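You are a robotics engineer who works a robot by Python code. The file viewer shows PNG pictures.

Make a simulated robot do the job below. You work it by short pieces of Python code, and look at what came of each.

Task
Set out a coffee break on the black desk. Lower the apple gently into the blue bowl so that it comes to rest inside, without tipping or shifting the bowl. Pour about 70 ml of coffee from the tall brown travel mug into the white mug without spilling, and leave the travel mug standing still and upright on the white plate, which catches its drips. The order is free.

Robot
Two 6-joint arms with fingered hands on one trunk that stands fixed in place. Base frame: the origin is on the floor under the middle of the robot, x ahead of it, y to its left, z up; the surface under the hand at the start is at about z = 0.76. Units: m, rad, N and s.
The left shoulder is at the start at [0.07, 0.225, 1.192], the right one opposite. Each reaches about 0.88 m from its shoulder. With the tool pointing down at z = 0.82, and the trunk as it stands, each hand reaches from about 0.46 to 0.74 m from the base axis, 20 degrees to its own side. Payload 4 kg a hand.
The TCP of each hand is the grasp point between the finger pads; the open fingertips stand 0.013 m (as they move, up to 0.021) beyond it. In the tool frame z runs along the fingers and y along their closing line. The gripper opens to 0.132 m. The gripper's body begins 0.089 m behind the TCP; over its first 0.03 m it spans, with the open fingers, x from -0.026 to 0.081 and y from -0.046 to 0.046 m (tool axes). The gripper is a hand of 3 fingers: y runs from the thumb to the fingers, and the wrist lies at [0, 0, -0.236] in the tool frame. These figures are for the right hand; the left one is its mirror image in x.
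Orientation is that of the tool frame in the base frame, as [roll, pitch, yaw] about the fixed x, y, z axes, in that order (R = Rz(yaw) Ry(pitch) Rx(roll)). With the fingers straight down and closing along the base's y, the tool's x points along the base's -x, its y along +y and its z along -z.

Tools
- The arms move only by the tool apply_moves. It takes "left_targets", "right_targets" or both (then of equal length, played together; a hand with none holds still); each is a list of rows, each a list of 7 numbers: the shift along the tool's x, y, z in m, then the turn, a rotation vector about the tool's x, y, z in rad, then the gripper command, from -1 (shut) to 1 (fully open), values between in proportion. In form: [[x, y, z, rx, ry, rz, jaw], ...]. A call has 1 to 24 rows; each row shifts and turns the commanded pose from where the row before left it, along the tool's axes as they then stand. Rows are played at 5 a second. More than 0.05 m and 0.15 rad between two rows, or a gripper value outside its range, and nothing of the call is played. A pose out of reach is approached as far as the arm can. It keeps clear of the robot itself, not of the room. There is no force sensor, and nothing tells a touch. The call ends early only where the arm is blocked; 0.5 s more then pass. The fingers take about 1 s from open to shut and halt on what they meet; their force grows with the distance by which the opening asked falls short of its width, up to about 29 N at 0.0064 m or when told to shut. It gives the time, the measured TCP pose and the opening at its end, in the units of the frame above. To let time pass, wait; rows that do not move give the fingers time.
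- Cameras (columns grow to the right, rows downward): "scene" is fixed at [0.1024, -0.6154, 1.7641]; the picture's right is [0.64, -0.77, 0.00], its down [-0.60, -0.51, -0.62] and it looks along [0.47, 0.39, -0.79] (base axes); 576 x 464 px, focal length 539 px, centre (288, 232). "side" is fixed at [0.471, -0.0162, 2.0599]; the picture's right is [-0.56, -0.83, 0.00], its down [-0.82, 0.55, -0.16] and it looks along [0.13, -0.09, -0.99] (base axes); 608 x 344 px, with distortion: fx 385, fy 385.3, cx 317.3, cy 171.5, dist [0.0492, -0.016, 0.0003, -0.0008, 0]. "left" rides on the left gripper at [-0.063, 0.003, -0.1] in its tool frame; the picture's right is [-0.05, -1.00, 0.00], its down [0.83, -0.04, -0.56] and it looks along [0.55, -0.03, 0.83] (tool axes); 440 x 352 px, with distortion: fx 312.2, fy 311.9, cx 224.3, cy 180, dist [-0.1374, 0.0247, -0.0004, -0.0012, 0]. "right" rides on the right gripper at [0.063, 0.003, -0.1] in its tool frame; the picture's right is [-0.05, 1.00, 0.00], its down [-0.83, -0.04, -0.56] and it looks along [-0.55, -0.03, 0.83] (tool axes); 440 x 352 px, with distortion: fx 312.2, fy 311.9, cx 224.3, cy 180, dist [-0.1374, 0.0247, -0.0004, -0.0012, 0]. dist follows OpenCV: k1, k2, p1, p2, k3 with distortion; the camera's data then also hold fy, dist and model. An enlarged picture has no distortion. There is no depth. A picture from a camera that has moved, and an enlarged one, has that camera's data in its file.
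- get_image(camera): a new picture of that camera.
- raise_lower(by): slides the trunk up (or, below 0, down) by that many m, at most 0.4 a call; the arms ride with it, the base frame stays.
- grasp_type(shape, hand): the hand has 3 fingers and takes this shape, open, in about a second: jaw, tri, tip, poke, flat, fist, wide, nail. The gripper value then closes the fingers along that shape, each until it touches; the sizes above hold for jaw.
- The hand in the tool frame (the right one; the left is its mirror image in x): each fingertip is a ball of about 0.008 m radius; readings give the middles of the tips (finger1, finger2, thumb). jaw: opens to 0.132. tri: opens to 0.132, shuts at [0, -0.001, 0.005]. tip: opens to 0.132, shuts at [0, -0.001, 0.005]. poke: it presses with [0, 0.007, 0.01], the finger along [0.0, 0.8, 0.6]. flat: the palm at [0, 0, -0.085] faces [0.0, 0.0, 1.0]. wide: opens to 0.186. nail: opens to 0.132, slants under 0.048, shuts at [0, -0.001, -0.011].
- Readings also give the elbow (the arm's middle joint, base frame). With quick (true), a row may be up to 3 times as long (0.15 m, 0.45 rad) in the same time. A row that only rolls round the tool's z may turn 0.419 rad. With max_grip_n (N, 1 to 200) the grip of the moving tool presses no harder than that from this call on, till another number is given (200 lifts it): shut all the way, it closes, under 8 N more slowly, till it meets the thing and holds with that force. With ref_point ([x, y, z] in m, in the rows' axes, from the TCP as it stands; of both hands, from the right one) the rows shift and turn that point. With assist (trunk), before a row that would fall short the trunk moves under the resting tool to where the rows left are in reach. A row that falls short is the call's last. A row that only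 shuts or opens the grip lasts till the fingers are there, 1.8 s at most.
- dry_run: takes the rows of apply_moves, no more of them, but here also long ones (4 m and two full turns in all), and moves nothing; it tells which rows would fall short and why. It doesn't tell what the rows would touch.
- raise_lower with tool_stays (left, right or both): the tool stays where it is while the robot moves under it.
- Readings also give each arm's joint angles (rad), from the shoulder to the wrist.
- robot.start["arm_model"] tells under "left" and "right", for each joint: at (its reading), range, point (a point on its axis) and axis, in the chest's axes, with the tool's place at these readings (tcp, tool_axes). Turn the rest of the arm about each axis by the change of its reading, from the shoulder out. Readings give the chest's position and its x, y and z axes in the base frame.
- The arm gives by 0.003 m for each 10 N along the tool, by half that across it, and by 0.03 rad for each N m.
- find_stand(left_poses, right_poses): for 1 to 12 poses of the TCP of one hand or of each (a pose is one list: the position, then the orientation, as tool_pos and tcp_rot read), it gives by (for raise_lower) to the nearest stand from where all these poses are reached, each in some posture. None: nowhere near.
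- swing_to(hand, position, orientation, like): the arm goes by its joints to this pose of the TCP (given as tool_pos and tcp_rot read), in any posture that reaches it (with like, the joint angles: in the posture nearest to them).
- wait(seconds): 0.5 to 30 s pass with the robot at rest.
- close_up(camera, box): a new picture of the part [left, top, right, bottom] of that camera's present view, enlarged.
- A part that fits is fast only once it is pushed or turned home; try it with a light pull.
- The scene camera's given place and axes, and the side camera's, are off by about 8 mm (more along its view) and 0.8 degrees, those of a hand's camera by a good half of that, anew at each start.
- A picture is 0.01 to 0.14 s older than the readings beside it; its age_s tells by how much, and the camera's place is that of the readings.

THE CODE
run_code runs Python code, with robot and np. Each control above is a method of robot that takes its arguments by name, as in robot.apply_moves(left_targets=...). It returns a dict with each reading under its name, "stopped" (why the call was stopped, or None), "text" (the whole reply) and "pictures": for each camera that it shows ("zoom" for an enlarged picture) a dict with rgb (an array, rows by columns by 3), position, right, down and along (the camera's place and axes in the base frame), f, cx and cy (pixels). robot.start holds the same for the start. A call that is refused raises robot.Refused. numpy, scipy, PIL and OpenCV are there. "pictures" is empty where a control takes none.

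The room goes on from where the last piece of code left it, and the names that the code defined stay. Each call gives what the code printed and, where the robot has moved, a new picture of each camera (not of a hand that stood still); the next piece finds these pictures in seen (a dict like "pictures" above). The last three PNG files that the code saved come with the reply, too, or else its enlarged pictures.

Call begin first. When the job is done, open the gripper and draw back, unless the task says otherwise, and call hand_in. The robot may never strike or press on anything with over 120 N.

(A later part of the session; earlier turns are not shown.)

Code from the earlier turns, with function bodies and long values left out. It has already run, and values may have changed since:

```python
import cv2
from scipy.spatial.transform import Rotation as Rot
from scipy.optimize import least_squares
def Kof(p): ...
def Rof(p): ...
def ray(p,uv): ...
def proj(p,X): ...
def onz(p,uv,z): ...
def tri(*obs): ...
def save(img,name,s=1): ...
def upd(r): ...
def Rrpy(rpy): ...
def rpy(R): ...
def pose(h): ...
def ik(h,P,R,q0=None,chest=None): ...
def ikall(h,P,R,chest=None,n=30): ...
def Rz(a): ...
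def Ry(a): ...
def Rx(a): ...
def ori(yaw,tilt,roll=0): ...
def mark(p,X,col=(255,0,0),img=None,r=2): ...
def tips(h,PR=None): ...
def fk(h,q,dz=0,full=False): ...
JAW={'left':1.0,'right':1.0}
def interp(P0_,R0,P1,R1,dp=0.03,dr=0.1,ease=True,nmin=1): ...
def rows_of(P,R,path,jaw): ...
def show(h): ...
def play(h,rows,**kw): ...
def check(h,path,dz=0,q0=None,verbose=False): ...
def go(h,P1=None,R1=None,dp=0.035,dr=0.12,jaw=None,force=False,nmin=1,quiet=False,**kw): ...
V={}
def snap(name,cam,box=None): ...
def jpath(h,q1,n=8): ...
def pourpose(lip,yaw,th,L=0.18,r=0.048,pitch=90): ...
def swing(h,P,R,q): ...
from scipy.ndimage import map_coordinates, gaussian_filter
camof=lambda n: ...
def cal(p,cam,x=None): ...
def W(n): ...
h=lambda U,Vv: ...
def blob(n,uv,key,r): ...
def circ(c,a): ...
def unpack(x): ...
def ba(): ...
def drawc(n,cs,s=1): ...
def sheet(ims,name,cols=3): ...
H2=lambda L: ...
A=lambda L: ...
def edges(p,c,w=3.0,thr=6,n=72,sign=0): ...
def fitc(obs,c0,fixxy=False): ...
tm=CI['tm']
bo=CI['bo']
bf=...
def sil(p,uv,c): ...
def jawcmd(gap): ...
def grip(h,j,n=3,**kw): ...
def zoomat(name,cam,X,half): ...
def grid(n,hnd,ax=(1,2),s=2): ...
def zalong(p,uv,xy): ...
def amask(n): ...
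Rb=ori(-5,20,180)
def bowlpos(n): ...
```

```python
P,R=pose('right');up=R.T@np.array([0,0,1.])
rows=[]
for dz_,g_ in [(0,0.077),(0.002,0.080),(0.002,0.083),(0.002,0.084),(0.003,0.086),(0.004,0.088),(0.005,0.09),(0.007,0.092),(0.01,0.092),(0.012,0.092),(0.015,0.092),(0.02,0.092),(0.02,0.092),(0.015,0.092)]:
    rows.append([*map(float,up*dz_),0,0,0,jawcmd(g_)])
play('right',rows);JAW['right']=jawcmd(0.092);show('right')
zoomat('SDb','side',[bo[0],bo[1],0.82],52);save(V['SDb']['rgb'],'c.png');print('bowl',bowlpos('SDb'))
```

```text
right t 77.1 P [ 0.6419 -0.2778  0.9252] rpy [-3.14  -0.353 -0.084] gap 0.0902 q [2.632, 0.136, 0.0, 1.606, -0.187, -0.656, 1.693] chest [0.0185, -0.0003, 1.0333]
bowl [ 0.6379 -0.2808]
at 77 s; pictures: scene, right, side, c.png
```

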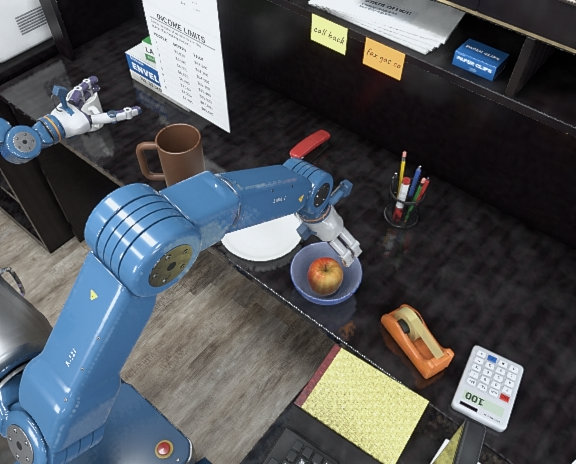

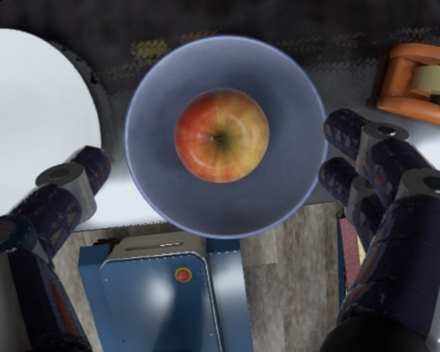

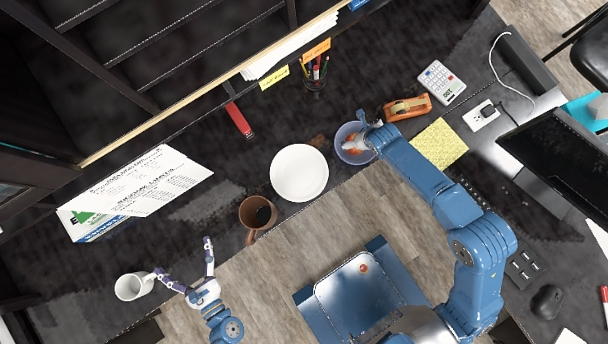

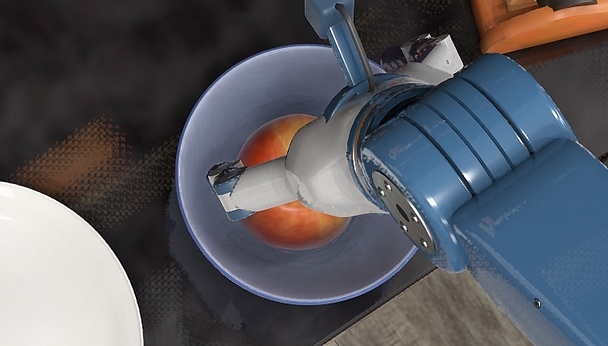

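```python
r=upd(robot.raise_lower(by=0.22,tool_stays='left'));print(r['stopped']);show('left');show('right')
go('right',[0.50,-0.64,1.10],ori(-40,10,180),jaw=1.0)
Rg=ori(-5,72);fw=Rz(-5)@np.array([1.,0,0])
G=np.array([tm[0],tm[1],0.7985])
P,R=pose('left')
w1=np.array([0.50,0.28,0.87]);w2=G-0.11*fw+[0,0,0.012]
path=interp(P,R,w1,Rg)+interp(w1,Rg,w2,Rg)+interp(w2,Rg,G,Rg)
print(check('left',path,verbose=True))
```

```text
None
left t 81.1 P [0.6209 0.3291 0.9792] rpy [-3.075  1.485 -3.076] gap 0.1318 q [1.923, 0.496, 0.0, 1.99, -0.456, 1.525, 1.382] chest [0.024, -0.0005, 1.2507]
right t 81.1 P [ 0.6429 -0.2771  1.145 ] rpy [-3.138 -0.353 -0.084] gap 0.0902 q [2.644, 0.138, 0.0, 1.621, -0.19, -0.654, 1.696] chest [0.024, -0.0005, 1.2507]
right t 84.8 P [ 0.4981 -0.6421  1.0997] rpy [ 3.14  -0.166 -0.695] gap 0.132 q [2.824, 1.093, 0.0, 1.285, -1.1, -1.227, 2.028] chest [0.0241, -0.0004, 1.2507]
   err [-0.0019 -0.0021 -0.0003] [0.2447 0.4327 0.164 ]
[0.6168 0.3275 0.9757] [ 1.9185  0.502   0.      1.9997 -0.4589  1.5301  1.3741] 0.0 elbow [0.3713 0.3789 1.3124]
[0.6056 0.323  0.9657] [ 1.899   0.5028  0.      2.0193 -0.4666  1.5444  1.3631] 0.0 elbow [0.3723 0.3791 1.3069]
[0.5896 0.3164 0.9511] [ 1.868   0.5013  0.      2.0446 -0.4761  1.5655  1.3487] 0.0 elbow [0.3742 0.3787 1.2983]
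[0.5705 0.3087 0.9338] [ 1.8271  0.4952  0.      2.0701 -0.4846  1.5911  1.3346] 0.0 elbow [0.3769 0.3769 1.2871]
[0.5504 0.3005 0.9157] [ 1.7797  0.4835  0.      2.0917 -0.49    1.6187  1.3232] 0.0 elbow [0.3801 0.3736 1.274 ]
[0.5313 0.2928 0.8984] [ 1.7309  0.4673  0.      2.1072 -0.4913  1.6453  1.3158] 0.0 elbow [0.3833 0.369  1.2603]
[0.5153 0.2862 0.8838] [ 1.6874  0.45    0.      2.1165 -0.4895  1.6676  1.3121] 0.0 elbow [0.3859 0.364  1.248 ]
[0.5041 0.2817 0.8738] [ 1.6563  0.4362  0.      2.121  -0.4867  1.6828  1.3109] 0.0 elbow [0.3876 0.36   1.239 ]
[0.5  0.28 0.87] [ 1.6445  0.4307  0.      2.1222 -0.4853  1.6884  1.3108] 0.0 elbow [0.3882 0.3583 1.2356]
[0.5    0.2752 0.8683] [ 1.6359  0.401   0.      2.1206 -0.4601  1.7024  1.3245] 0.0 elbow [0.392  0.3496 1.2332]
[0.4999 0.2623 0.8638] [ 1.6142  0.3222  0.      2.1148 -0.3911  1.7352  1.3623] 0.0 elbow [0.4006 0.3258 1.227 ]
[0.4999 0.2433 0.8571] [ 1.5862  0.2108  0.      2.1027 -0.2891  1.7706  1.4179] 0.0 elbow [0.4093 0.2912 1.2184]
[0.4998 0.2202 0.8491] [ 1.5573  0.0834  0.      2.0825 -0.1672  1.794   1.4828] 0.0 elbow [0.4143 0.2505 1.2091]
[0.4997 0.195  0.8402] [ 1.5308 -0.0449  0.      2.0539 -0.0406  1.7983  1.546 ] 0.0 elbow [0.4139 0.2092 1.2006]
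[0.4996 0.1699 0.8314] [ 1.508  -0.1618  0.      2.0183  0.0763  1.7846  1.5973] 0.0 elbow [0.4088 0.1717 1.1936]
[0.4995 0.1468 0.8234] [ 1.489  -0.2589  0.      1.9797  0.1732  1.7602  1.6319] 0.0 elbow [0.4012 0.1411 1.1883]
[0.4995 0.1277 0.8167] [ 1.4741 -0.3311  0.      1.9438  0.2449  1.7341  1.6507] 0.0 elbow [0.3935 0.1188 1.1845]
[0.4994 0.1148 0.8122] [ 1.4639 -0.3761  0.      1.9172  0.2895  1.7144  1.6585] 0.0 elbow [0.3879 0.1052 1.1821]
[0.4994 0.1101 0.8105] [ 1.4601 -0.3919  0.      1.907   0.3051  1.7069  1.6603] 0.0 elbow [0.3857 0.1005 1.1812]
[0.5075 0.1093 0.8096] [ 1.4667 -0.3855  0.      1.8884  0.2973  1.6832  1.6532] 0.0 elbow [0.3869 0.1024 1.183 ]
[0.5278 0.1076 0.8074] [ 1.4802 -0.3694  0.      1.8393  0.279   1.6241  1.6357] 0.0 elbow [0.3897 0.1072 1.1868]
[0.5542 0.1053 0.8045] [ 1.4915 -0.3486  0.      1.7697  0.2576  1.547   1.6136] 0.0 elbow [0.3927 0.1135 1.1899]
[0.5806 0.103  0.8016] [ 1.496  -0.3284  0.      1.6932  0.2386  1.4691  1.592 ] 0.0 elbow [0.3952 0.1196 1.1911]
[0.6009 0.1012 0.7994] [ 1.4948 -0.3133  0.      1.6294  0.2258  1.4086  1.5758] 0.0 elbow [0.3966 0.1243 1.1906]
[0.609  0.1005 0.7985] [ 1.4932 -0.3074  0.      1.6026  0.221   1.3841  1.5693] 0.0 elbow [0.3971 0.1261 1.19  ]
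(np.float64(0.0), np.float64(0.128), np.float64(0.01), array([ 1.4932, -0.3074,  0.    ,  1.6026,  0.221 ,  1.3841,  1.5693]))
at 85 s; pictures: scene, right, side
```

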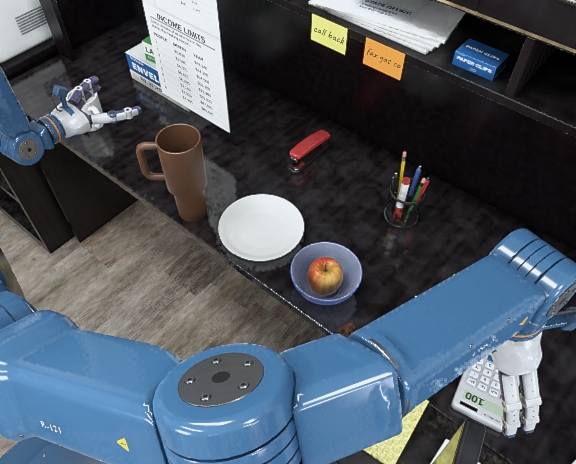

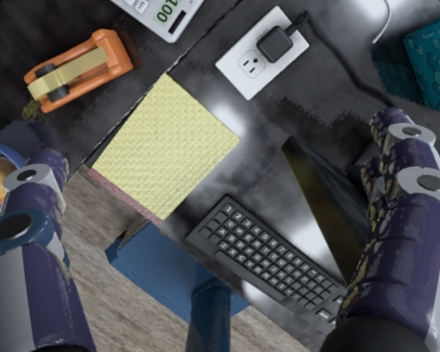

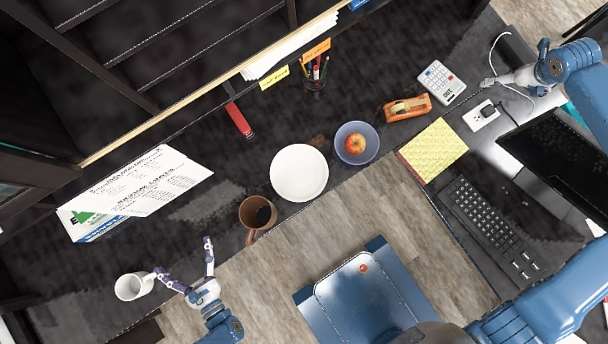

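```python
Rg=ori(-8,72);fw=Rz(-8)@np.array([1.,0,0]);w2=G-0.11*fw+[0,0,0.008]
go('left',w1,Rg,jaw=1.0)
snap('SDt0','side',[206,188,308,246]);snap('SDw0','side',[86,258,188,316]);snap('SCw0','scene',[40,70,136,147])
go('left',w2,Rg,dp=0.03)
p=snap('L8','left');save(drawc('L8',[[tm[0],tm[1],z_,r_] for z_,r_ in[(0.761,0.0355),(0.80,0.0355),(0.825,0.0355),(0.845,0.0465)]],2),'a.png')
zoomat('SCg','scene',[0.57,0.11,0.86],110);save(V['SCg']['rgb'],'b.png',1.5)
```

```text
left t 86.7 P [0.4991 0.2794 0.8703] rpy [3.127 1.258 2.993] gap 0.1318 q [1.655, 0.487, 0.0, 2.117, -0.578, 1.648, 1.267] chest [0.024, -0.0005, 1.2507]
   err [-0.0009 -0.0006  0.0003] [ 0.2439 -0.1143  0.2816]
left t 88.8 P [0.5009 0.1179 0.8055] rpy [-3.134  1.253  2.999] gap 0.1318 q [1.447, -0.304, 0.0, 1.904, 0.161, 1.724, 1.604] chest [0.0239, -0.0005, 1.2507]
   err [ 0.0008  0.0021 -0.001 ] [-0.1045  0.2253 -0.5834]
at 89 s; pictures: scene, left, side, a.png, b.png
```

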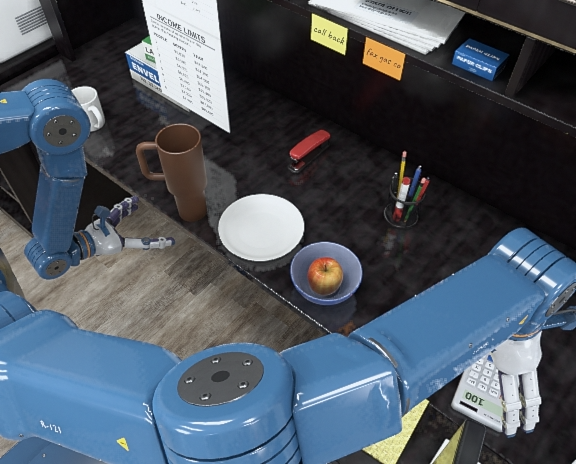

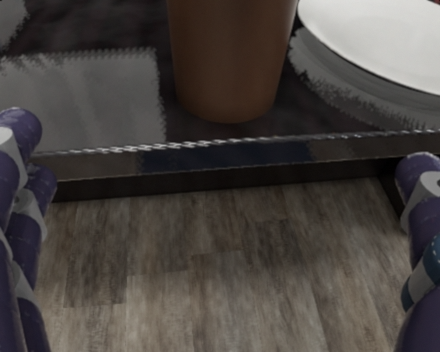

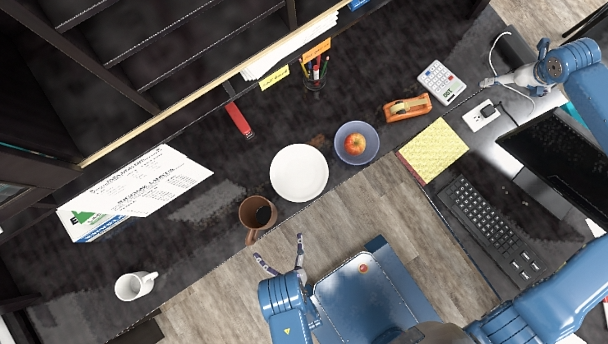

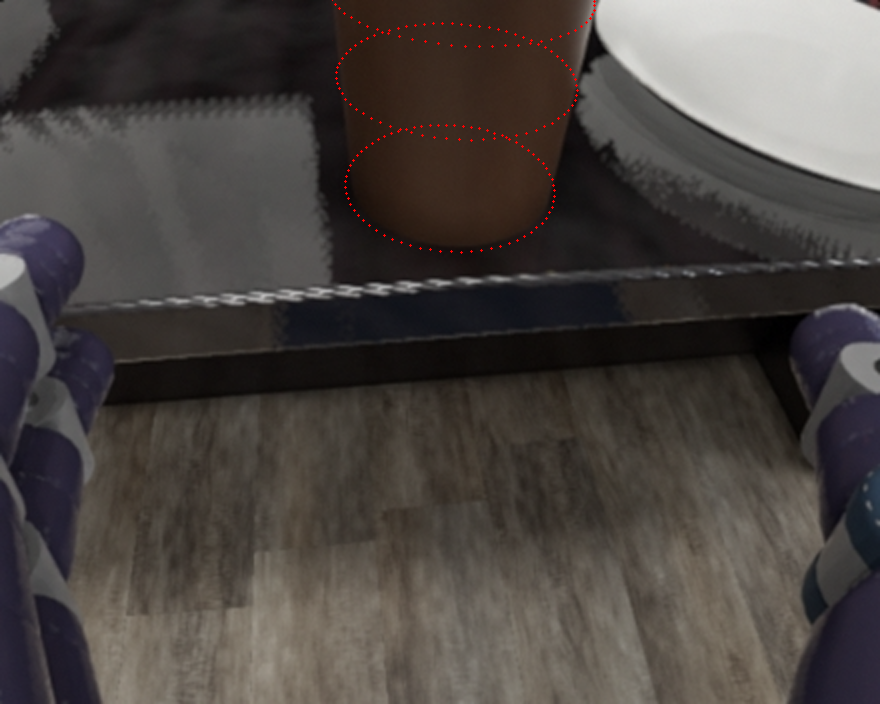

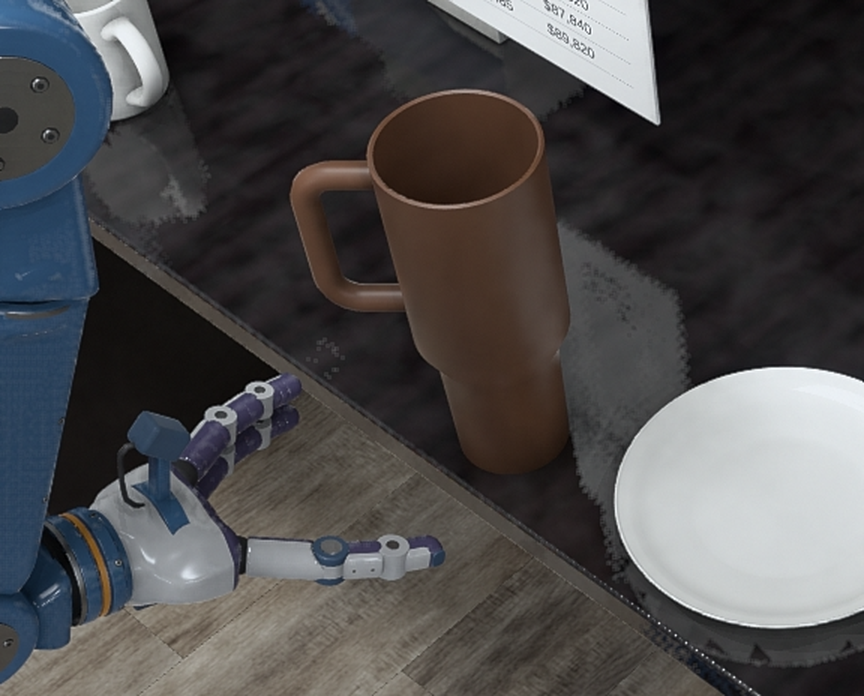

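```python
go('left',G+[0,0,0.001],Rg,dp=0.02,jaw=jawcmd(0.11))
go('left',G+[0,0,0.001],Rg,dp=0.02,jaw=jawcmd(0.09),nmin=3)
p=snap('L9','left');save(drawc('L9',[[tm[0],tm[1],z_,r_] for z_,r_ in[(0.761,0.0355),(0.80,0.0355),(0.825,0.0355),(0.845,0.0465)]],2),'a.png')
zoomat('SCg','scene',[0.59,0.11,0.86],90);save(V['SCg']['rgb'],'b.png',1.5)
print(tips('left'))
```

```text
left t 91.0 P [0.6077 0.0986 0.7989] rpy [-3.139  1.253  3.004] gap 0.1082 q [1.503, -0.283, 0.0, 1.62, 0.145, 1.388, 1.566] chest [0.024, -0.0004, 1.2507]
   err [-0.0013 -0.0019 -0.0006] [-0.0169  0.2128 -0.0247]
left t 92.1 P [0.6088 0.1022 0.7994] rpy [3.119 1.256 2.99 ] gap 0.093 q [1.499, -0.281, 0.0, 1.614, 0.154, 1.391, 1.559] chest [0.0239, -0.0004, 1.2507]
   err [-0.0002  0.0017 -0.0001] [ 0.4015 -0.022   0.5454]
[[0.6236 0.1541 0.8105]
 [0.6166 0.1563 0.7863]
 [0.6053 0.0463 0.7974]]
at 92 s; pictures: scene, left, side, a.png, b.png
```

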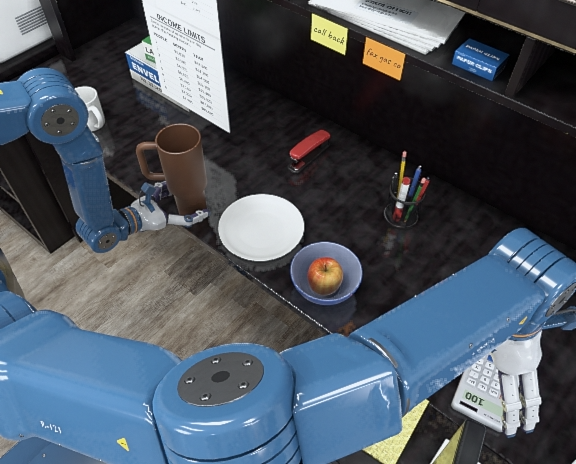

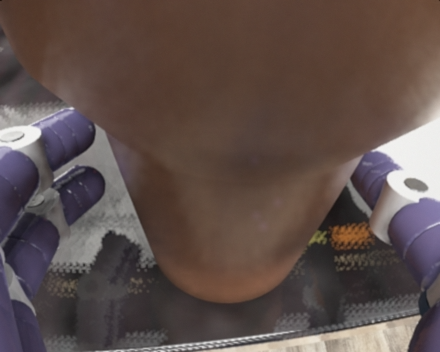

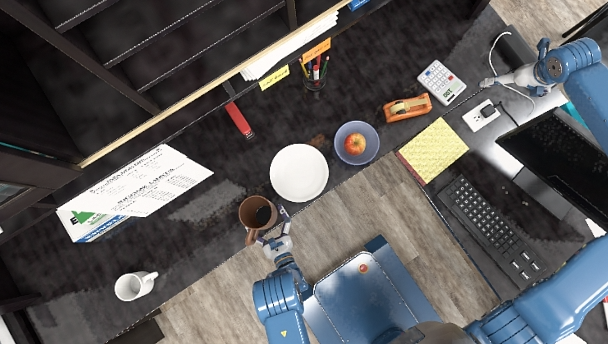

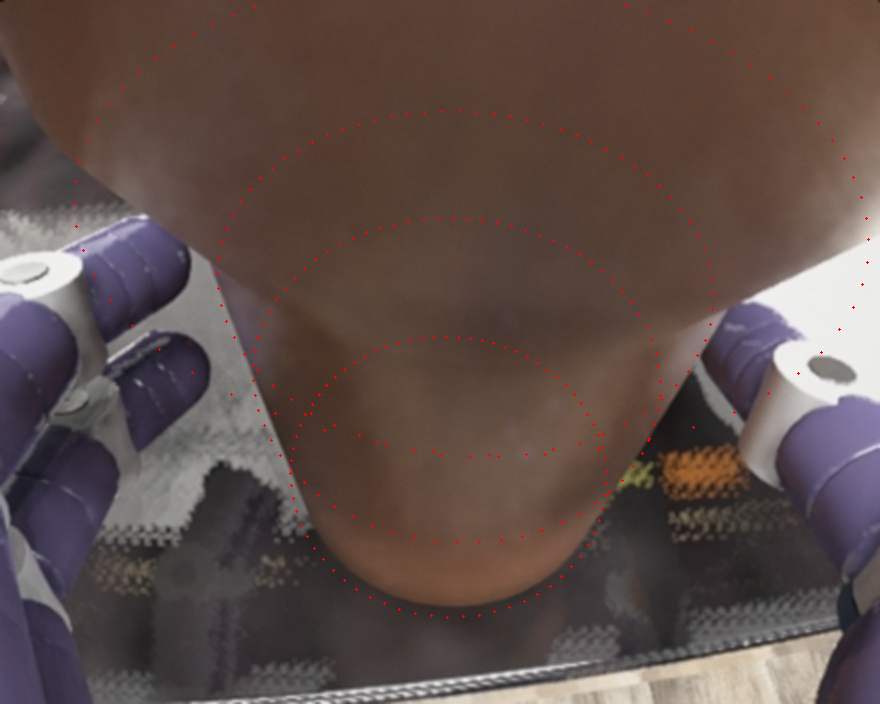

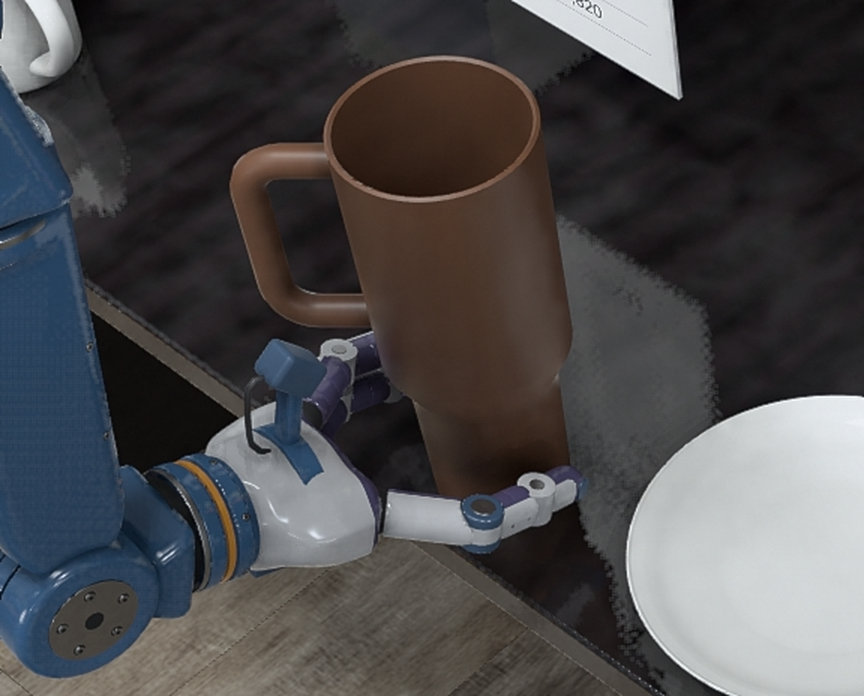

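```python
go('left',[tm[0],tm[1]+0.0003,0.8065],Rg,dp=0.01,nmin=3)
grip('left',-1,1,max_grip_n=7)
grip('left',-1,3,max_grip_n=200)
show('left');Pg,Rg_=pose('left')
def rimfit(c0=None,n0=None,tag='',w=10,its=2):
    # 3D pose of the travel mug's rim from the two fixed cameras
    c=np.array(c0,float);nrm=np.array(n0,float)
    zoomat('SCr','scene',c,48);zoomat('SDr','side',c,51)
    return c,nrm
rimfit([tm[0],tm[1],tm[2]],[0,0,1])
sheet([drawc('SCr',[tm]),drawc('SDr',[tm])],'a.png',2)
snap('L10','left')
```

```text
left t 93.2 P [0.6105 0.1008 0.8072] rpy [3.137 1.263 2.997] gap 0.0894 q [1.52, -0.286, 0.0, 1.635, 0.147, 1.396, 1.569] chest [0.0239, -0.0004, 1.2507]
   err [0.0015 0.     0.0007] [ 0.0281 -0.3723 -0.034 ]
left gap 0.0643 [[-0.0113, 0.039, 0.0047], [0.0124, 0.0402, 0.0054], [0.0002, -0.0421, 0.0043]]
left gap 0.0614 [[-0.0118, 0.0384, 0.004], [0.0128, 0.039, 0.0054], [-0.0002, -0.04, 0.0045]]
left t 95.8 P [0.611  0.1011 0.8064] rpy [-3.132  1.257  3.01 ] gap 0.0614 q [1.524, -0.286, 0.0, 1.637, 0.145, 1.388, 1.574] chest [0.0242, -0.0006, 1.2507]
at 96 s; pictures: scene, left, side, a.png
```

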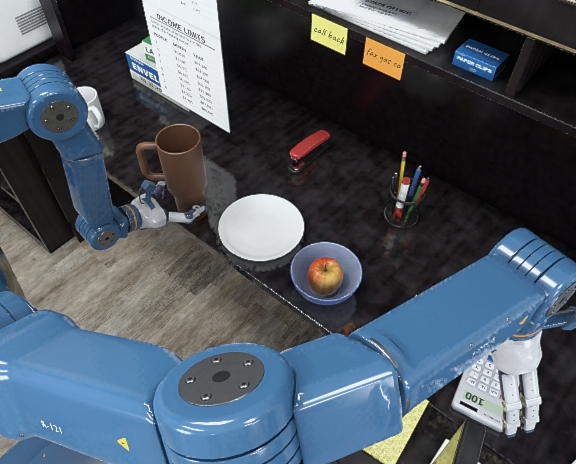

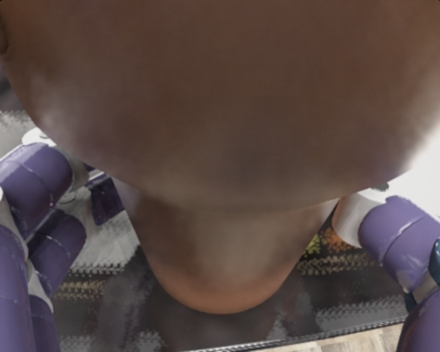

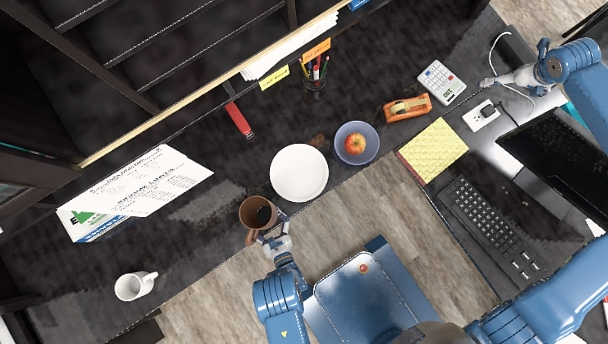

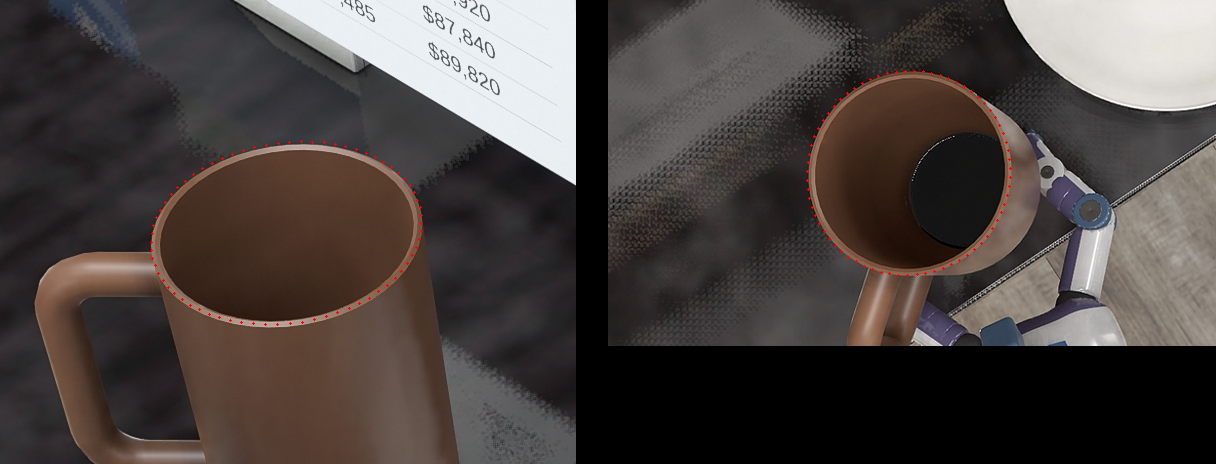

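```python
from scipy.ndimage import distance_transform_edt as edt
PROF=[(0.0,0.0335),(0.003,0.0348),(0.075,0.0358),(0.093,0.0460),(0.2327,0.0467)]  # height above base, outer radius
HT=0.2327
def ring(b,a,hh,r,n=120):
    e1=np.cross(a,[0.3,0.5,0.2]);e1/=np.linalg.norm(e1);e2=np.cross(a,e1);t=np.linspace(0,2*np.pi,n,endpoint=False)
    return b+a*hh+r*(np.cos(t)[:,None]*e1+np.sin(t)[:,None]*e2)
def brown(p):
    im=gaussian_filter(p['rgb'].astype(float),(0.8,0.8,0));s=(im[...,0]-im[...,2])/(im.sum(2)+15)
    m=((s>0.085)&(im[...,0]>im[...,1]*1.22)).astype(np.uint8);m=cv2.morphologyEx(m,cv2.MORPH_OPEN,np.ones((3,3),np.uint8))
    cs,_=cv2.findContours(m,cv2.RETR_EXTERNAL,cv2.CHAIN_APPROX_NONE);m[:]=0;cv2.drawContours(m,[c for c in cs if cv2.contourArea(c)>150],-1,1,-1)
    return m
def silpts(p,b,a):
    out=[];wide=None
    for (h0,r0),(h1,r1) in[(PROF[3],PROF[4]),(PROF[1],PROF[2])]:
        X=np.r_[ring(b,a,h0,r0),ring(b,a,h1,r1)];u=proj(p,X).astype(np.float32);idx=cv2.convexHull(u,returnPoints=False).ravel();pts=[]
        for i,j in zip(idx,np.roll(idx,-1)):
            n=max(1,int(np.linalg.norm(X[i]-X[j])/0.003))
            if n==1 and ((wide is None and i<120) or (wide is not None and i>=120)): continue
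            pts+=[X[i]+(X[j]-X[i])*s for s in np.arange(n)/n]
        pts=np.array(pts)
        if wide is None: wide=u[idx]
        else: pts=pts[[cv2.pointPolygonTest(wide,tuple(map(float,q)),True)<-6 for q in proj(p,pts)]]
        out.append(pts)
    return np.concatenate(out)
def mugfit(b,a,names=('SCm','SDm'),take=True,draw='a.png'):
    b=np.array(b,float);a=np.array(a,float)
    if take: zoomat('SCm','scene',b+a*0.13,85);zoomat('SDm','side',b+a*0.13,80)
    ps=[W(n) for n in names];sd=[]
    for p in ps: m=brown(p);sd.append(gaussian_filter(np.where(m>0,0.5-edt(m),edt(1-m)-0.5),0.7))
    for fs in(4,2,1,0.6,0.6):
        Xs=[silpts(p,b,a) for p in ps];c=b+a*0.12;e1=np.cross(a,[0.3,0.5,0.2]);e1/=np.linalg.norm(e1);e2=np.cross(a,e1)
        def T(x,X): return c+x[:3]+Rot.from_rotvec(e1*x[3]+e2*x[4]).apply(X-c)
        def f(x):
            o=[]
            for p,s,X in zip(ps,sd,Xs):
                u=proj(p,T(x,X));o.append((map_coordinates(s,[u[:,1],u[:,0]],order=1,mode='nearest'))*np.linalg.norm(c-p['position'])/p['f']*1000-x[5]*1000)
            return np.concatenate(o+[[x[5]*3000]])
        s=least_squares(f,np.zeros(6),loss='cauchy',f_scale=fs,x_scale=[.001,.001,.001,.01,.01,.001],diff_step=None)
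        t=T(s.x,np.array([b,b+a]));b=t[0];a=t[1]-t[0]
    if draw:
        ims=[]
        for p in ps:
            im=mark(p,silpts(p,b,a),(0,255,0),None,1);im=mark(p,ring(b,a,HT,0.0467,60),(255,0,0),im,1);ims.append(im)
        sheet(ims,draw,2)
    print('mug base',b,'axis',a,'tilt',round(np.degrees(np.arccos(a[2])),2),'inl',np.mean(np.abs(s.fun)<1).round(2),'bias',round(s.x[5]*1000,2))
    return b,a
def inhand(b,a):
    P,R=pose('left');return R.T@(b-P),R.T@a
def mugnow():
    P,R=pose('left');return P+R@MB,R@MA
b,a=mugfit([tm[0],tm[1],0.761],[0,0,1.],draw='b.png');MB,MA=inhand(b,a);print(MB,MA);MB0,MA0=MB.copy(),MA.copy()
go('left',Pg+[0,0,0.03],Rg_,dp=0.008)
b,a=mugfit(*mugnow());print(inhand(b,a))
snap('L11','left')
```

```text
mug base [0.6171 0.1139 0.7581] axis [-0.0321 -0.0557  0.9979] tilt 3.69 inl 0.52 bias -0.36
[0.0446 0.0137 0.0189] [-0.9416 -0.0626 -0.3308]
left t 97.3 P [0.6106 0.1014 0.8377] rpy [-3.122  1.259  3.02 ] gap 0.0607 q [1.62, -0.314, 0.0, 1.745, 0.162, 1.401, 1.611] chest [0.0242, 0.0006, 1.2501]
   err [-0.0004  0.0003  0.0013] [-0.1894 -0.0914  0.0278]
mug base [0.6268 0.125  0.7898] axis [-0.2028 -0.0705  0.9767] tilt 12.4 inl 0.61 bias -0.11
(array([0.0415, 0.026 , 0.0268]), array([-0.8705, -0.104 , -0.4811]))
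at 97 s; pictures: scene, left, side, b.png, a.png
```

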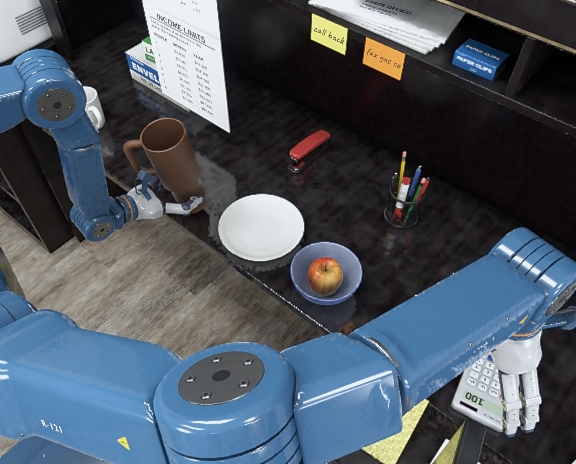

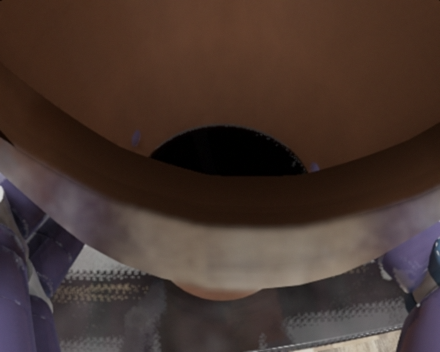

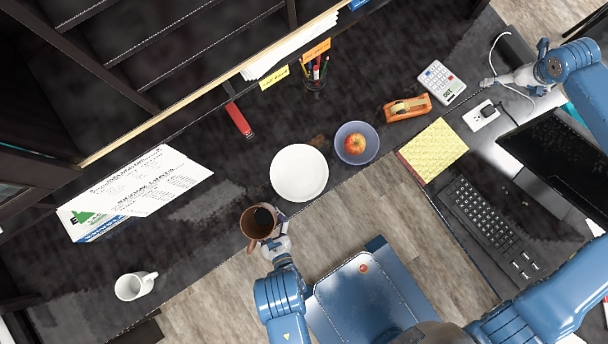

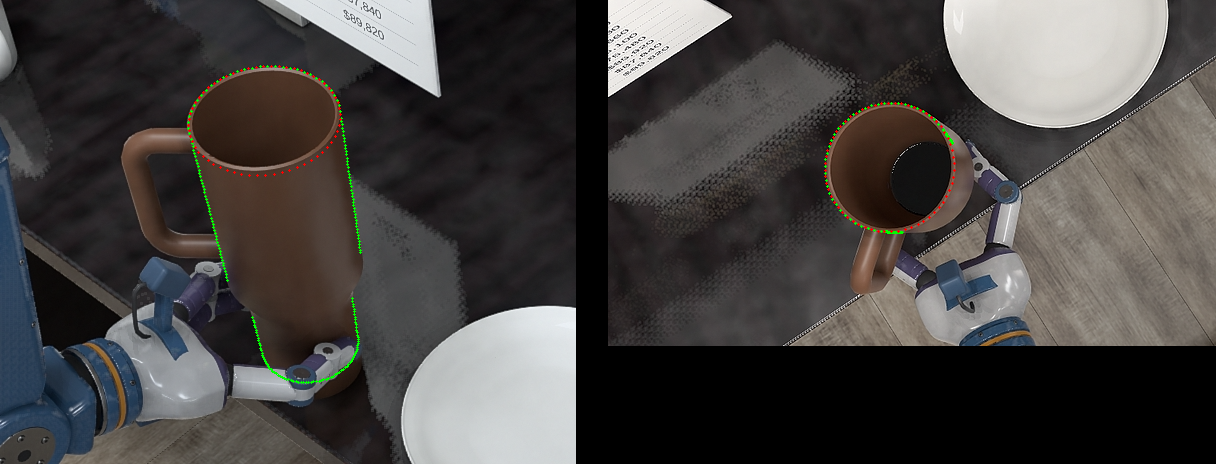

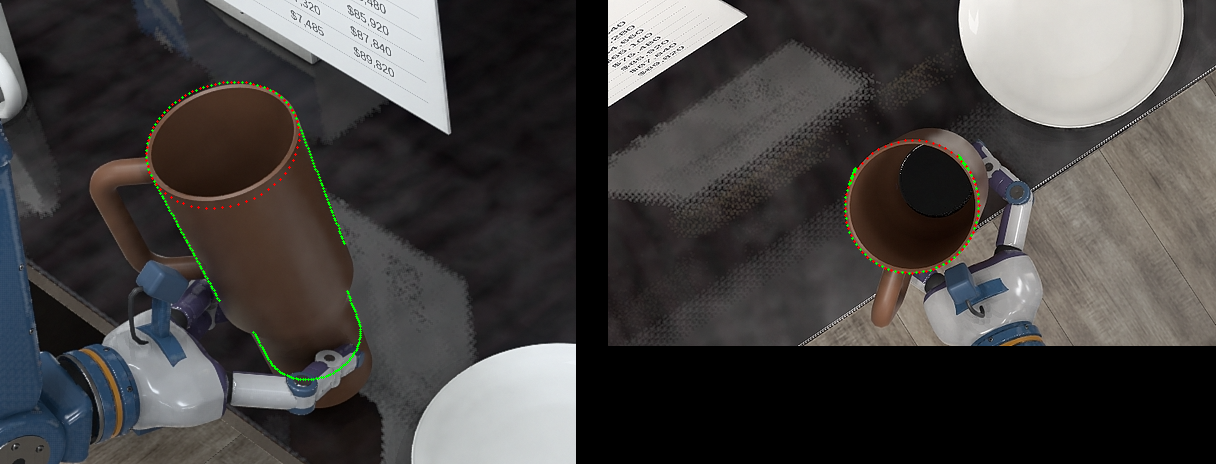

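```python
def modelpts(p,b,a):
    # points with tangents: both rim circles, wall outlines, base arc
    o=p['position'];X=[];Tn=[];kind=[]
    def addring(hh,r,sel=None,k=0):
        R_=ring(b,a,hh,r,60);t=np.cross(a,R_-(b+a*hh));m=np.ones(60,bool) if sel is None else sel(R_-(b+a*hh),R_)
        X.extend(R_[m]);Tn.extend(t[m]/r);kind.extend([k]*m.sum())
    addring(HT-0.0005,0.0467,lambda d,Q:((Q-o)*d).sum(1)>0,0)
    addring(HT,0.0435,None,1)
    if (o-b)@a>0: addring(0.002,0.0342,lambda d,Q:((Q-o)*d).sum(1)<-0.003*np.linalg.norm(np.cross(o-b,a)),2)
    d=o-b;d-=a*(d@a);D=np.linalg.norm(d);d/=D;s=np.cross(a,d)
    for hs,rs in[(np.linspace(0.098,0.225,26),(0.0462,0.0467)),(np.linspace(0.008,0.055,10),(0.0349,0.0355))]:
        for hh,r in zip(hs,np.linspace(*rs,len(hs))):
            for sg in(1,-1): X.append(b+a*hh+r*(sg*s*np.sqrt(1-(r/D)**2)+d*r/D));Tn.append(a);kind.append(3 if hh>0.09 else 4)
    return np.array(X),np.array(Tn),np.array(kind)
def mugfit(b,a,names=('SCm','SDm'),take=True,draw='a.png',ws=(10,6,4,3,2,2),quiet=False):
    b=np.array(b,float);a=np.array(a,float);a/=np.linalg.norm(a)
    if take: zoomat('SCm','scene',b+a*0.12,80);zoomat('SDm','side',b+a*0.12,76)
    ps=[W(n) for n in names];ims=[gaussian_filter(np.sqrt(p['rgb'].astype(float)+4)*16,(0.8,0.8,0)) for p in ps]
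    for w in ws:
        obs=[]
        for p,im in zip(ps,ims):
            X,Tn,kind=modelpts(p,b,a);u=proj(p,X);t=proj(p,X+1e-4*Tn)-u;t/=np.linalg.norm(t,axis=1)[:,None];nn=np.c_[t[:,1],-t[:,0]]
            s=np.arange(-w,w+.01,0.25);q=u[:,None]+s[None,:,None]*nn[:,None]
            pr=np.array([map_coordinates(im[...,k],[q[...,1],q[...,0]],order=1,mode='nearest') for k in range(3)])
            g=np.linalg.norm(np.gradient(pr,0.25,axis=2),axis=0)*np.exp(-0.5*(s/(w*0.9))**2);j=g.argmax(1);ok=(g.max(1)>7)&(j>0)&(j<len(s)-1)
            if w>4: ok&=kind!=1
            obs.append((p,X[ok],q[np.arange(len(X)),j][ok],nn[ok]))
        c=b+a*0.12;e1=np.cross(a,[0.3,0.5,0.2]);e1/=np.linalg.norm(e1);e2=np.cross(a,e1)
        def T(x,X): return c+x[:3]+Rot.from_rotvec(e1*x[3]+e2*x[4]).apply(X-c)
        f=lambda x:np.concatenate([((proj(p,T(x,X))-q)*nn).sum(1) for p,X,q,nn in obs])
        s=least_squares(f,np.zeros(5),loss='cauchy',f_scale=max(0.6,w/4),x_scale=[.001,.001,.001,.01,.01])
        t=T(s.x,np.array([b,b+a]));b=t[0];a=t[1]-t[0]
    if draw: sheet([mark(p,modelpts(p,b,a)[0],(0,255,0),None,1) for p in ps],draw,2)
    if not quiet: print('mug base',b,'axis',a,'tilt',round(np.degrees(np.arccos(a[2])),2),'n',len(s.fun),'inl',np.mean(np.abs(s.fun)<1).round(2))
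    return b,a
V['SCx']=V['SCg'];V['SDx']=V['SDt0']
mugfit([tm[0],tm[1],0.761],[0,0,1.],('SCx','SDx'),False,'b.png')
b,a=mugfit([0.619,0.102,0.79],[-0.19,0.0,0.98]);MB,MA=inhand(b,a);print(MB,MA)
zoomat('SCz','scene',[0.56,0.11,0.89],48);save(V['SCz']['rgb'],'c.png',1.5)
```

```text
mug base [0.608  0.0998 0.7613] axis [0.0063 0.0029 1.    ] tilt 0.4 n 346 inl 0.86
mug base [0.6124 0.0978 0.7882] axis [-0.1404  0.0458  0.989 ] tilt 8.49 n 354 inl 0.84
[ 0.0464 -0.003   0.0174] [-0.8969  0.0197 -0.4418]
at 97 s; pictures: b.png, a.png, c.png
```

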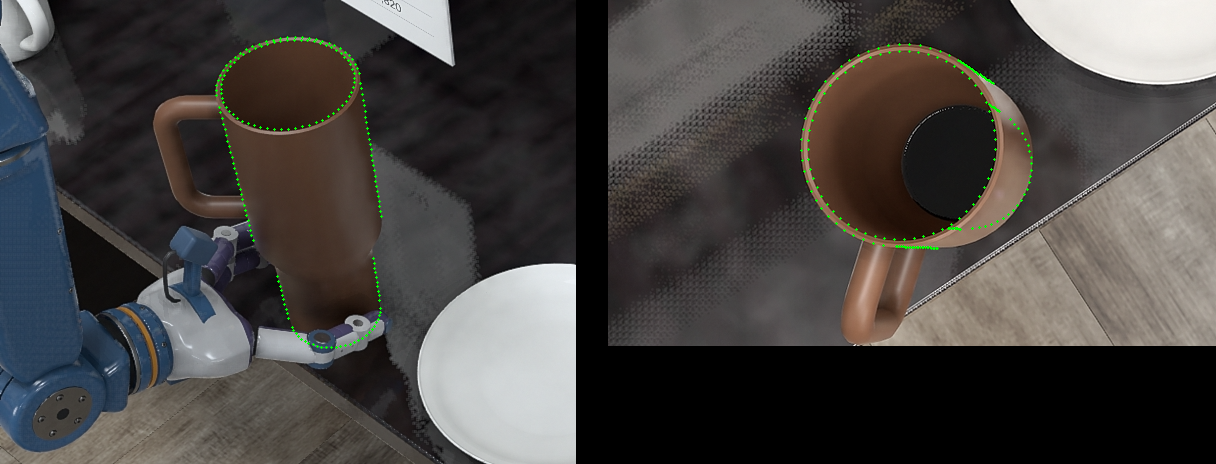

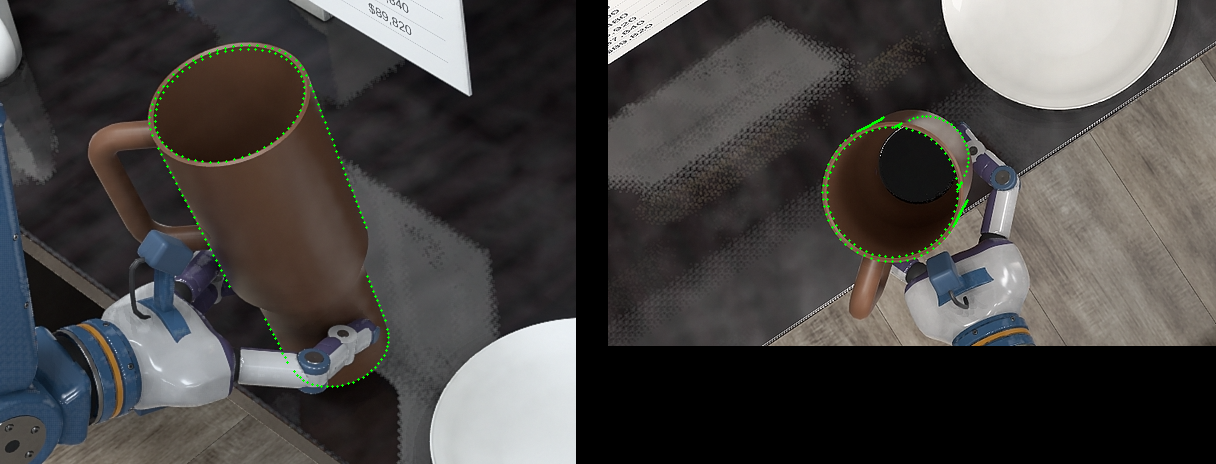

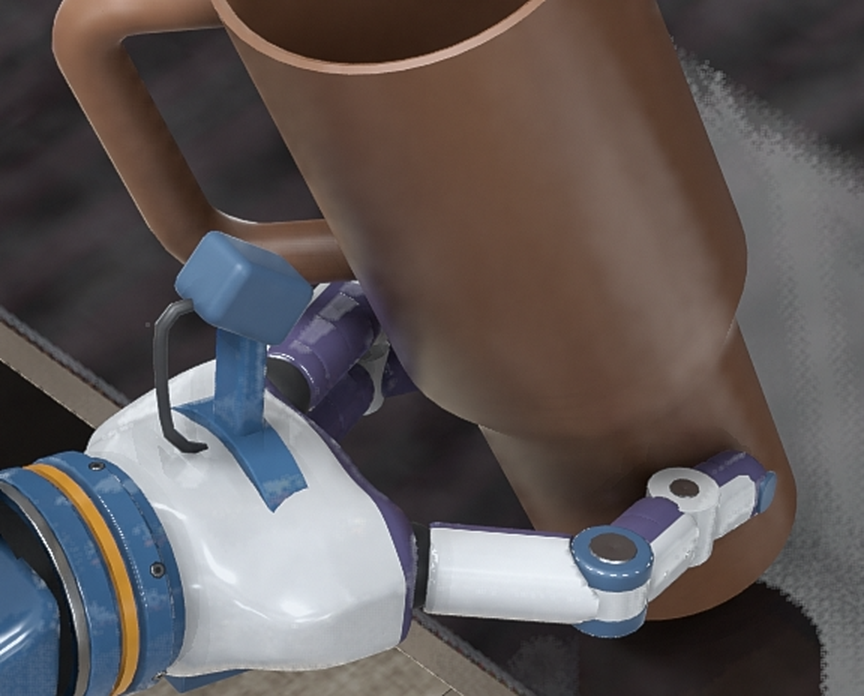

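```python
P,R=pose('left')
Pd=np.array([0.63,0.25,0.84]);Rd=ori(-55,65)
print('carry',check('left',interp(P,R,P,ori(-8,65))+interp(P,ori(-8,65),Pd,Rd)+interp(Pd,Rd,Pd-[0,0,0.035],Rd)))
q=check('left',interp(P,R,Pd,Rd))[3]
f2=Rz(-55)@np.array([1.,0,0]);f3=Rz(18)@np.array([1.,0,0]);c_=np.array([0.63,0.25,0.92])
print('back',check('left',interp(Pd,Rd,Pd-0.11*f2,Rd)+interp(Pd-0.11*f2,Rd,c_-0.11*f3,ori(18,90))+interp(c_-0.11*f3,ori(18,90),c_,ori(18,90)),q0=q))
go('left',P+[0,0,0.005],ori(-8,65.5),dp=0.01,dr=0.025)
b,a=mugfit(*mugnow());MB,MA=inhand(b,a);print(MB,MA)
```

```text
carry (np.float64(0.0), np.float64(0.208), np.float64(0.062), array([ 1.4944,  0.4246,  0.    ,  1.1215, -1.547 ,  1.1349,  1.9724]))
back (np.float64(0.0), np.float64(0.212), np.float64(0.019), array([ 1.6523, -0.1626,  0.    ,  1.7539,  0.4793,  1.6747,  1.6358]))
left t 99.9 P [0.6085 0.0997 0.8428] rpy [3.135 1.144 2.991] gap 0.0607 q [1.723, -0.349, 0.0, 1.813, 0.175, 1.251, 1.639] chest [0.0243, 0.0005, 1.2501]
   err [-0.0021 -0.0017  0.0001] [ 0.1482 -0.0685 -0.2845]
mug base [0.6054 0.0968 0.7963] axis [-0.0195  0.0265  0.9995] tilt 1.89 n 334 inl 0.88
[ 0.0434 -0.0034  0.0168] [-0.9002  0.0262 -0.4348]
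at 100 s; pictures: scene, left, side, a.png
```

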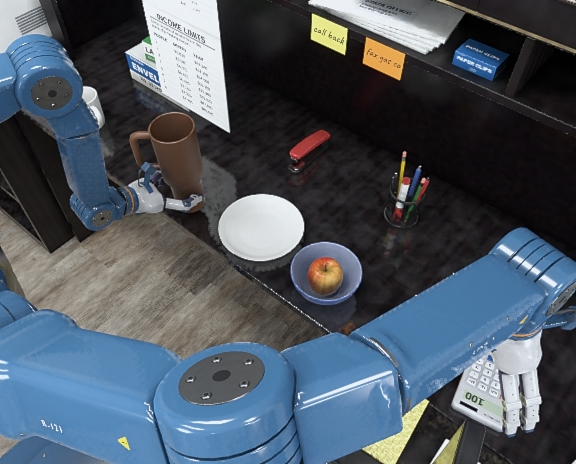

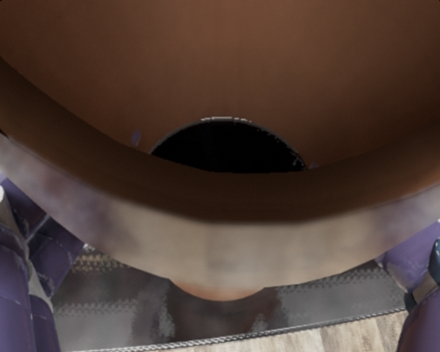

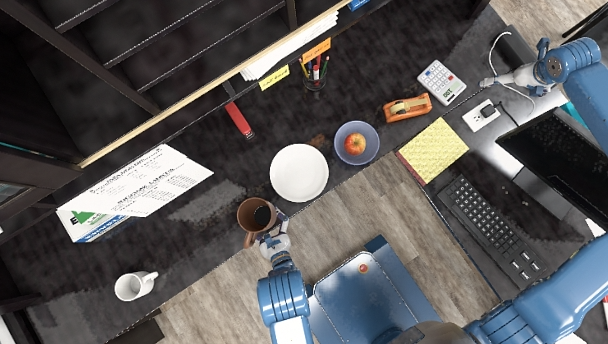

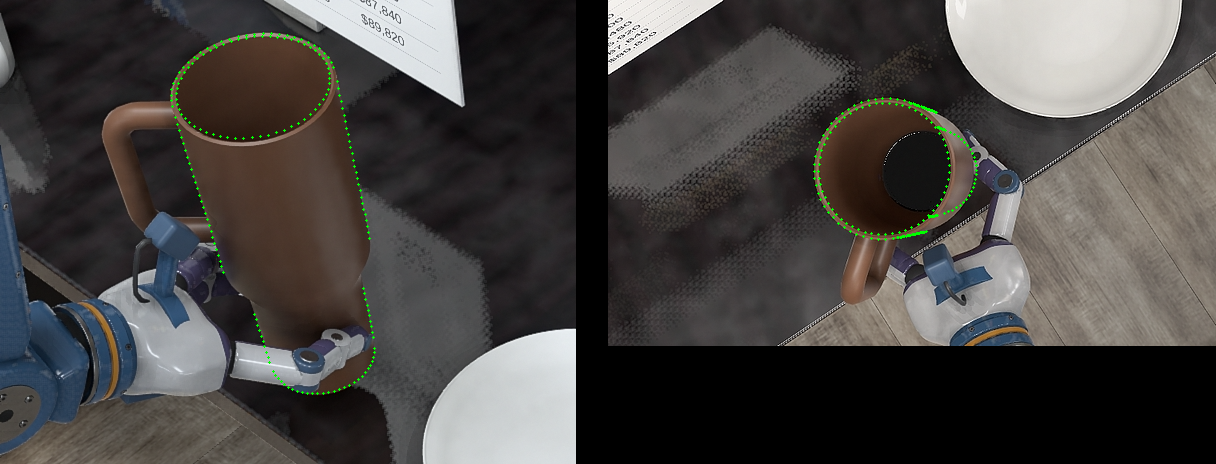

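```python
def align(a,t):
    a=a/np.linalg.norm(a);t=np.array(t,float)/np.linalg.norm(t);v=np.cross(a,t);s=np.linalg.norm(v)
    return np.eye(3) if s<1e-9 else Rot.from_rotvec(v/s*np.arctan2(s,a@t)).as_matrix()
def upright(base,yaw):
    R=ori(yaw,90);R=align(R@MA,[0,0,1])@R
    return np.array(base)-R@MB,R
Pd,Rd=upright([0.63,0.25,0.79],-55);print(Pd,rpy(Rd))
go('left',Pd,Rd,dp=0.012,dr=0.05)
b,a=mugfit(*mugnow());MB,MA=inhand(b,a);print(MB,MA)
```

```text
[0.634  0.2482 0.8365] [3.0815 1.1201 2.1215]
left t 105.7 P [0.635  0.2484 0.8354] rpy [3.085 1.124 2.131] gap 0.0605 q [1.616, 0.449, 0.0, 1.246, -1.574, 1.084, 1.93] chest [0.0244, 0.0008, 1.2501]
   err [ 0.001   0.0002 -0.0011] [-0.2354 -0.0424  0.3599]
mug base [0.632  0.2423 0.7883] axis [0.0023 0.0627 0.998 ] tilt 3.6 n 166 inl 0.72
[ 0.0409 -0.0071  0.0232] [-0.8776  0.0622 -0.4753]
at 106 s; pictures: scene, left, side, a.png
```

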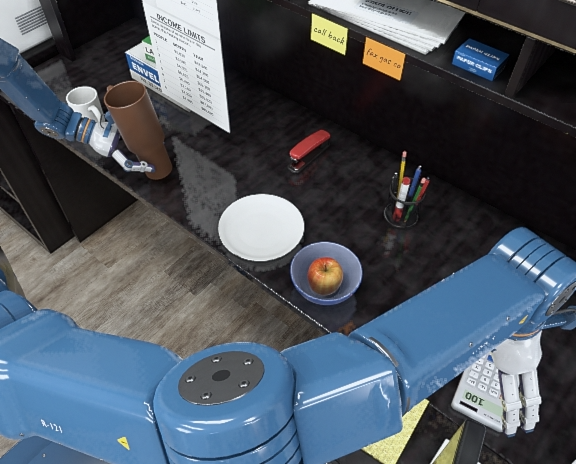

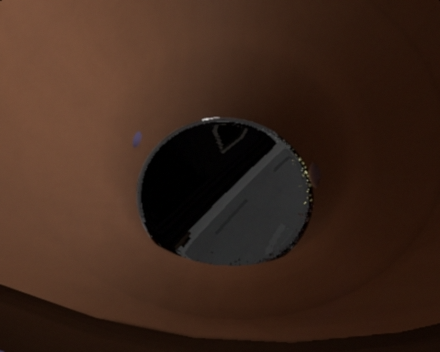

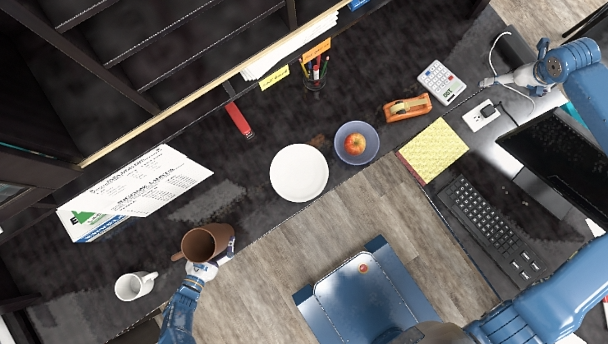

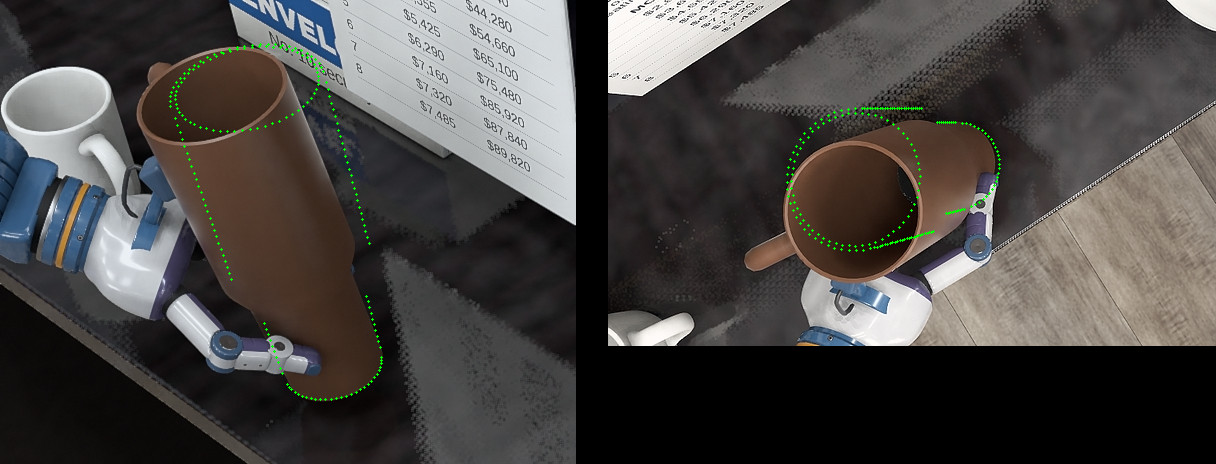

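```python
rc=tri((W('SCm'),(214,96)),(W('SDm'),(852-608,211)));print(rc)
P,R=pose('left');gp=P+R@np.array([0,0,-0.002]);a0=rc[0]-gp;a0/=np.linalg.norm(a0);b0=rc[0]-a0*HT
b,a=mugfit(b0,a0,take=False,ws=(16,10,6,4,3,2,2));MB,MA=inhand(b,a);print(MB,MA)
cam=np.array([-0.063,0,-0.098]);d=cam-MB;print('camera to axis',np.linalg.norm(d-MA*(d@MA)))
zoomat('SCz','scene',[0.60,0.29,0.89],48);save(V['SCz']['rgb'],'c.png',1.5)
```

```text
(array([0.6166, 0.2704, 1.017 ]), [0.0003, 0.0003])
mug base [0.6352 0.2443 0.7873] axis [-0.0825  0.1131  0.9901] tilt 8.05 n 353 inl 0.84
[ 0.0418 -0.0034  0.0238] [-0.8326  0.0215 -0.5535]
camera to axis 0.04345223864548248
at 106 s; pictures: a.png, c.png
```

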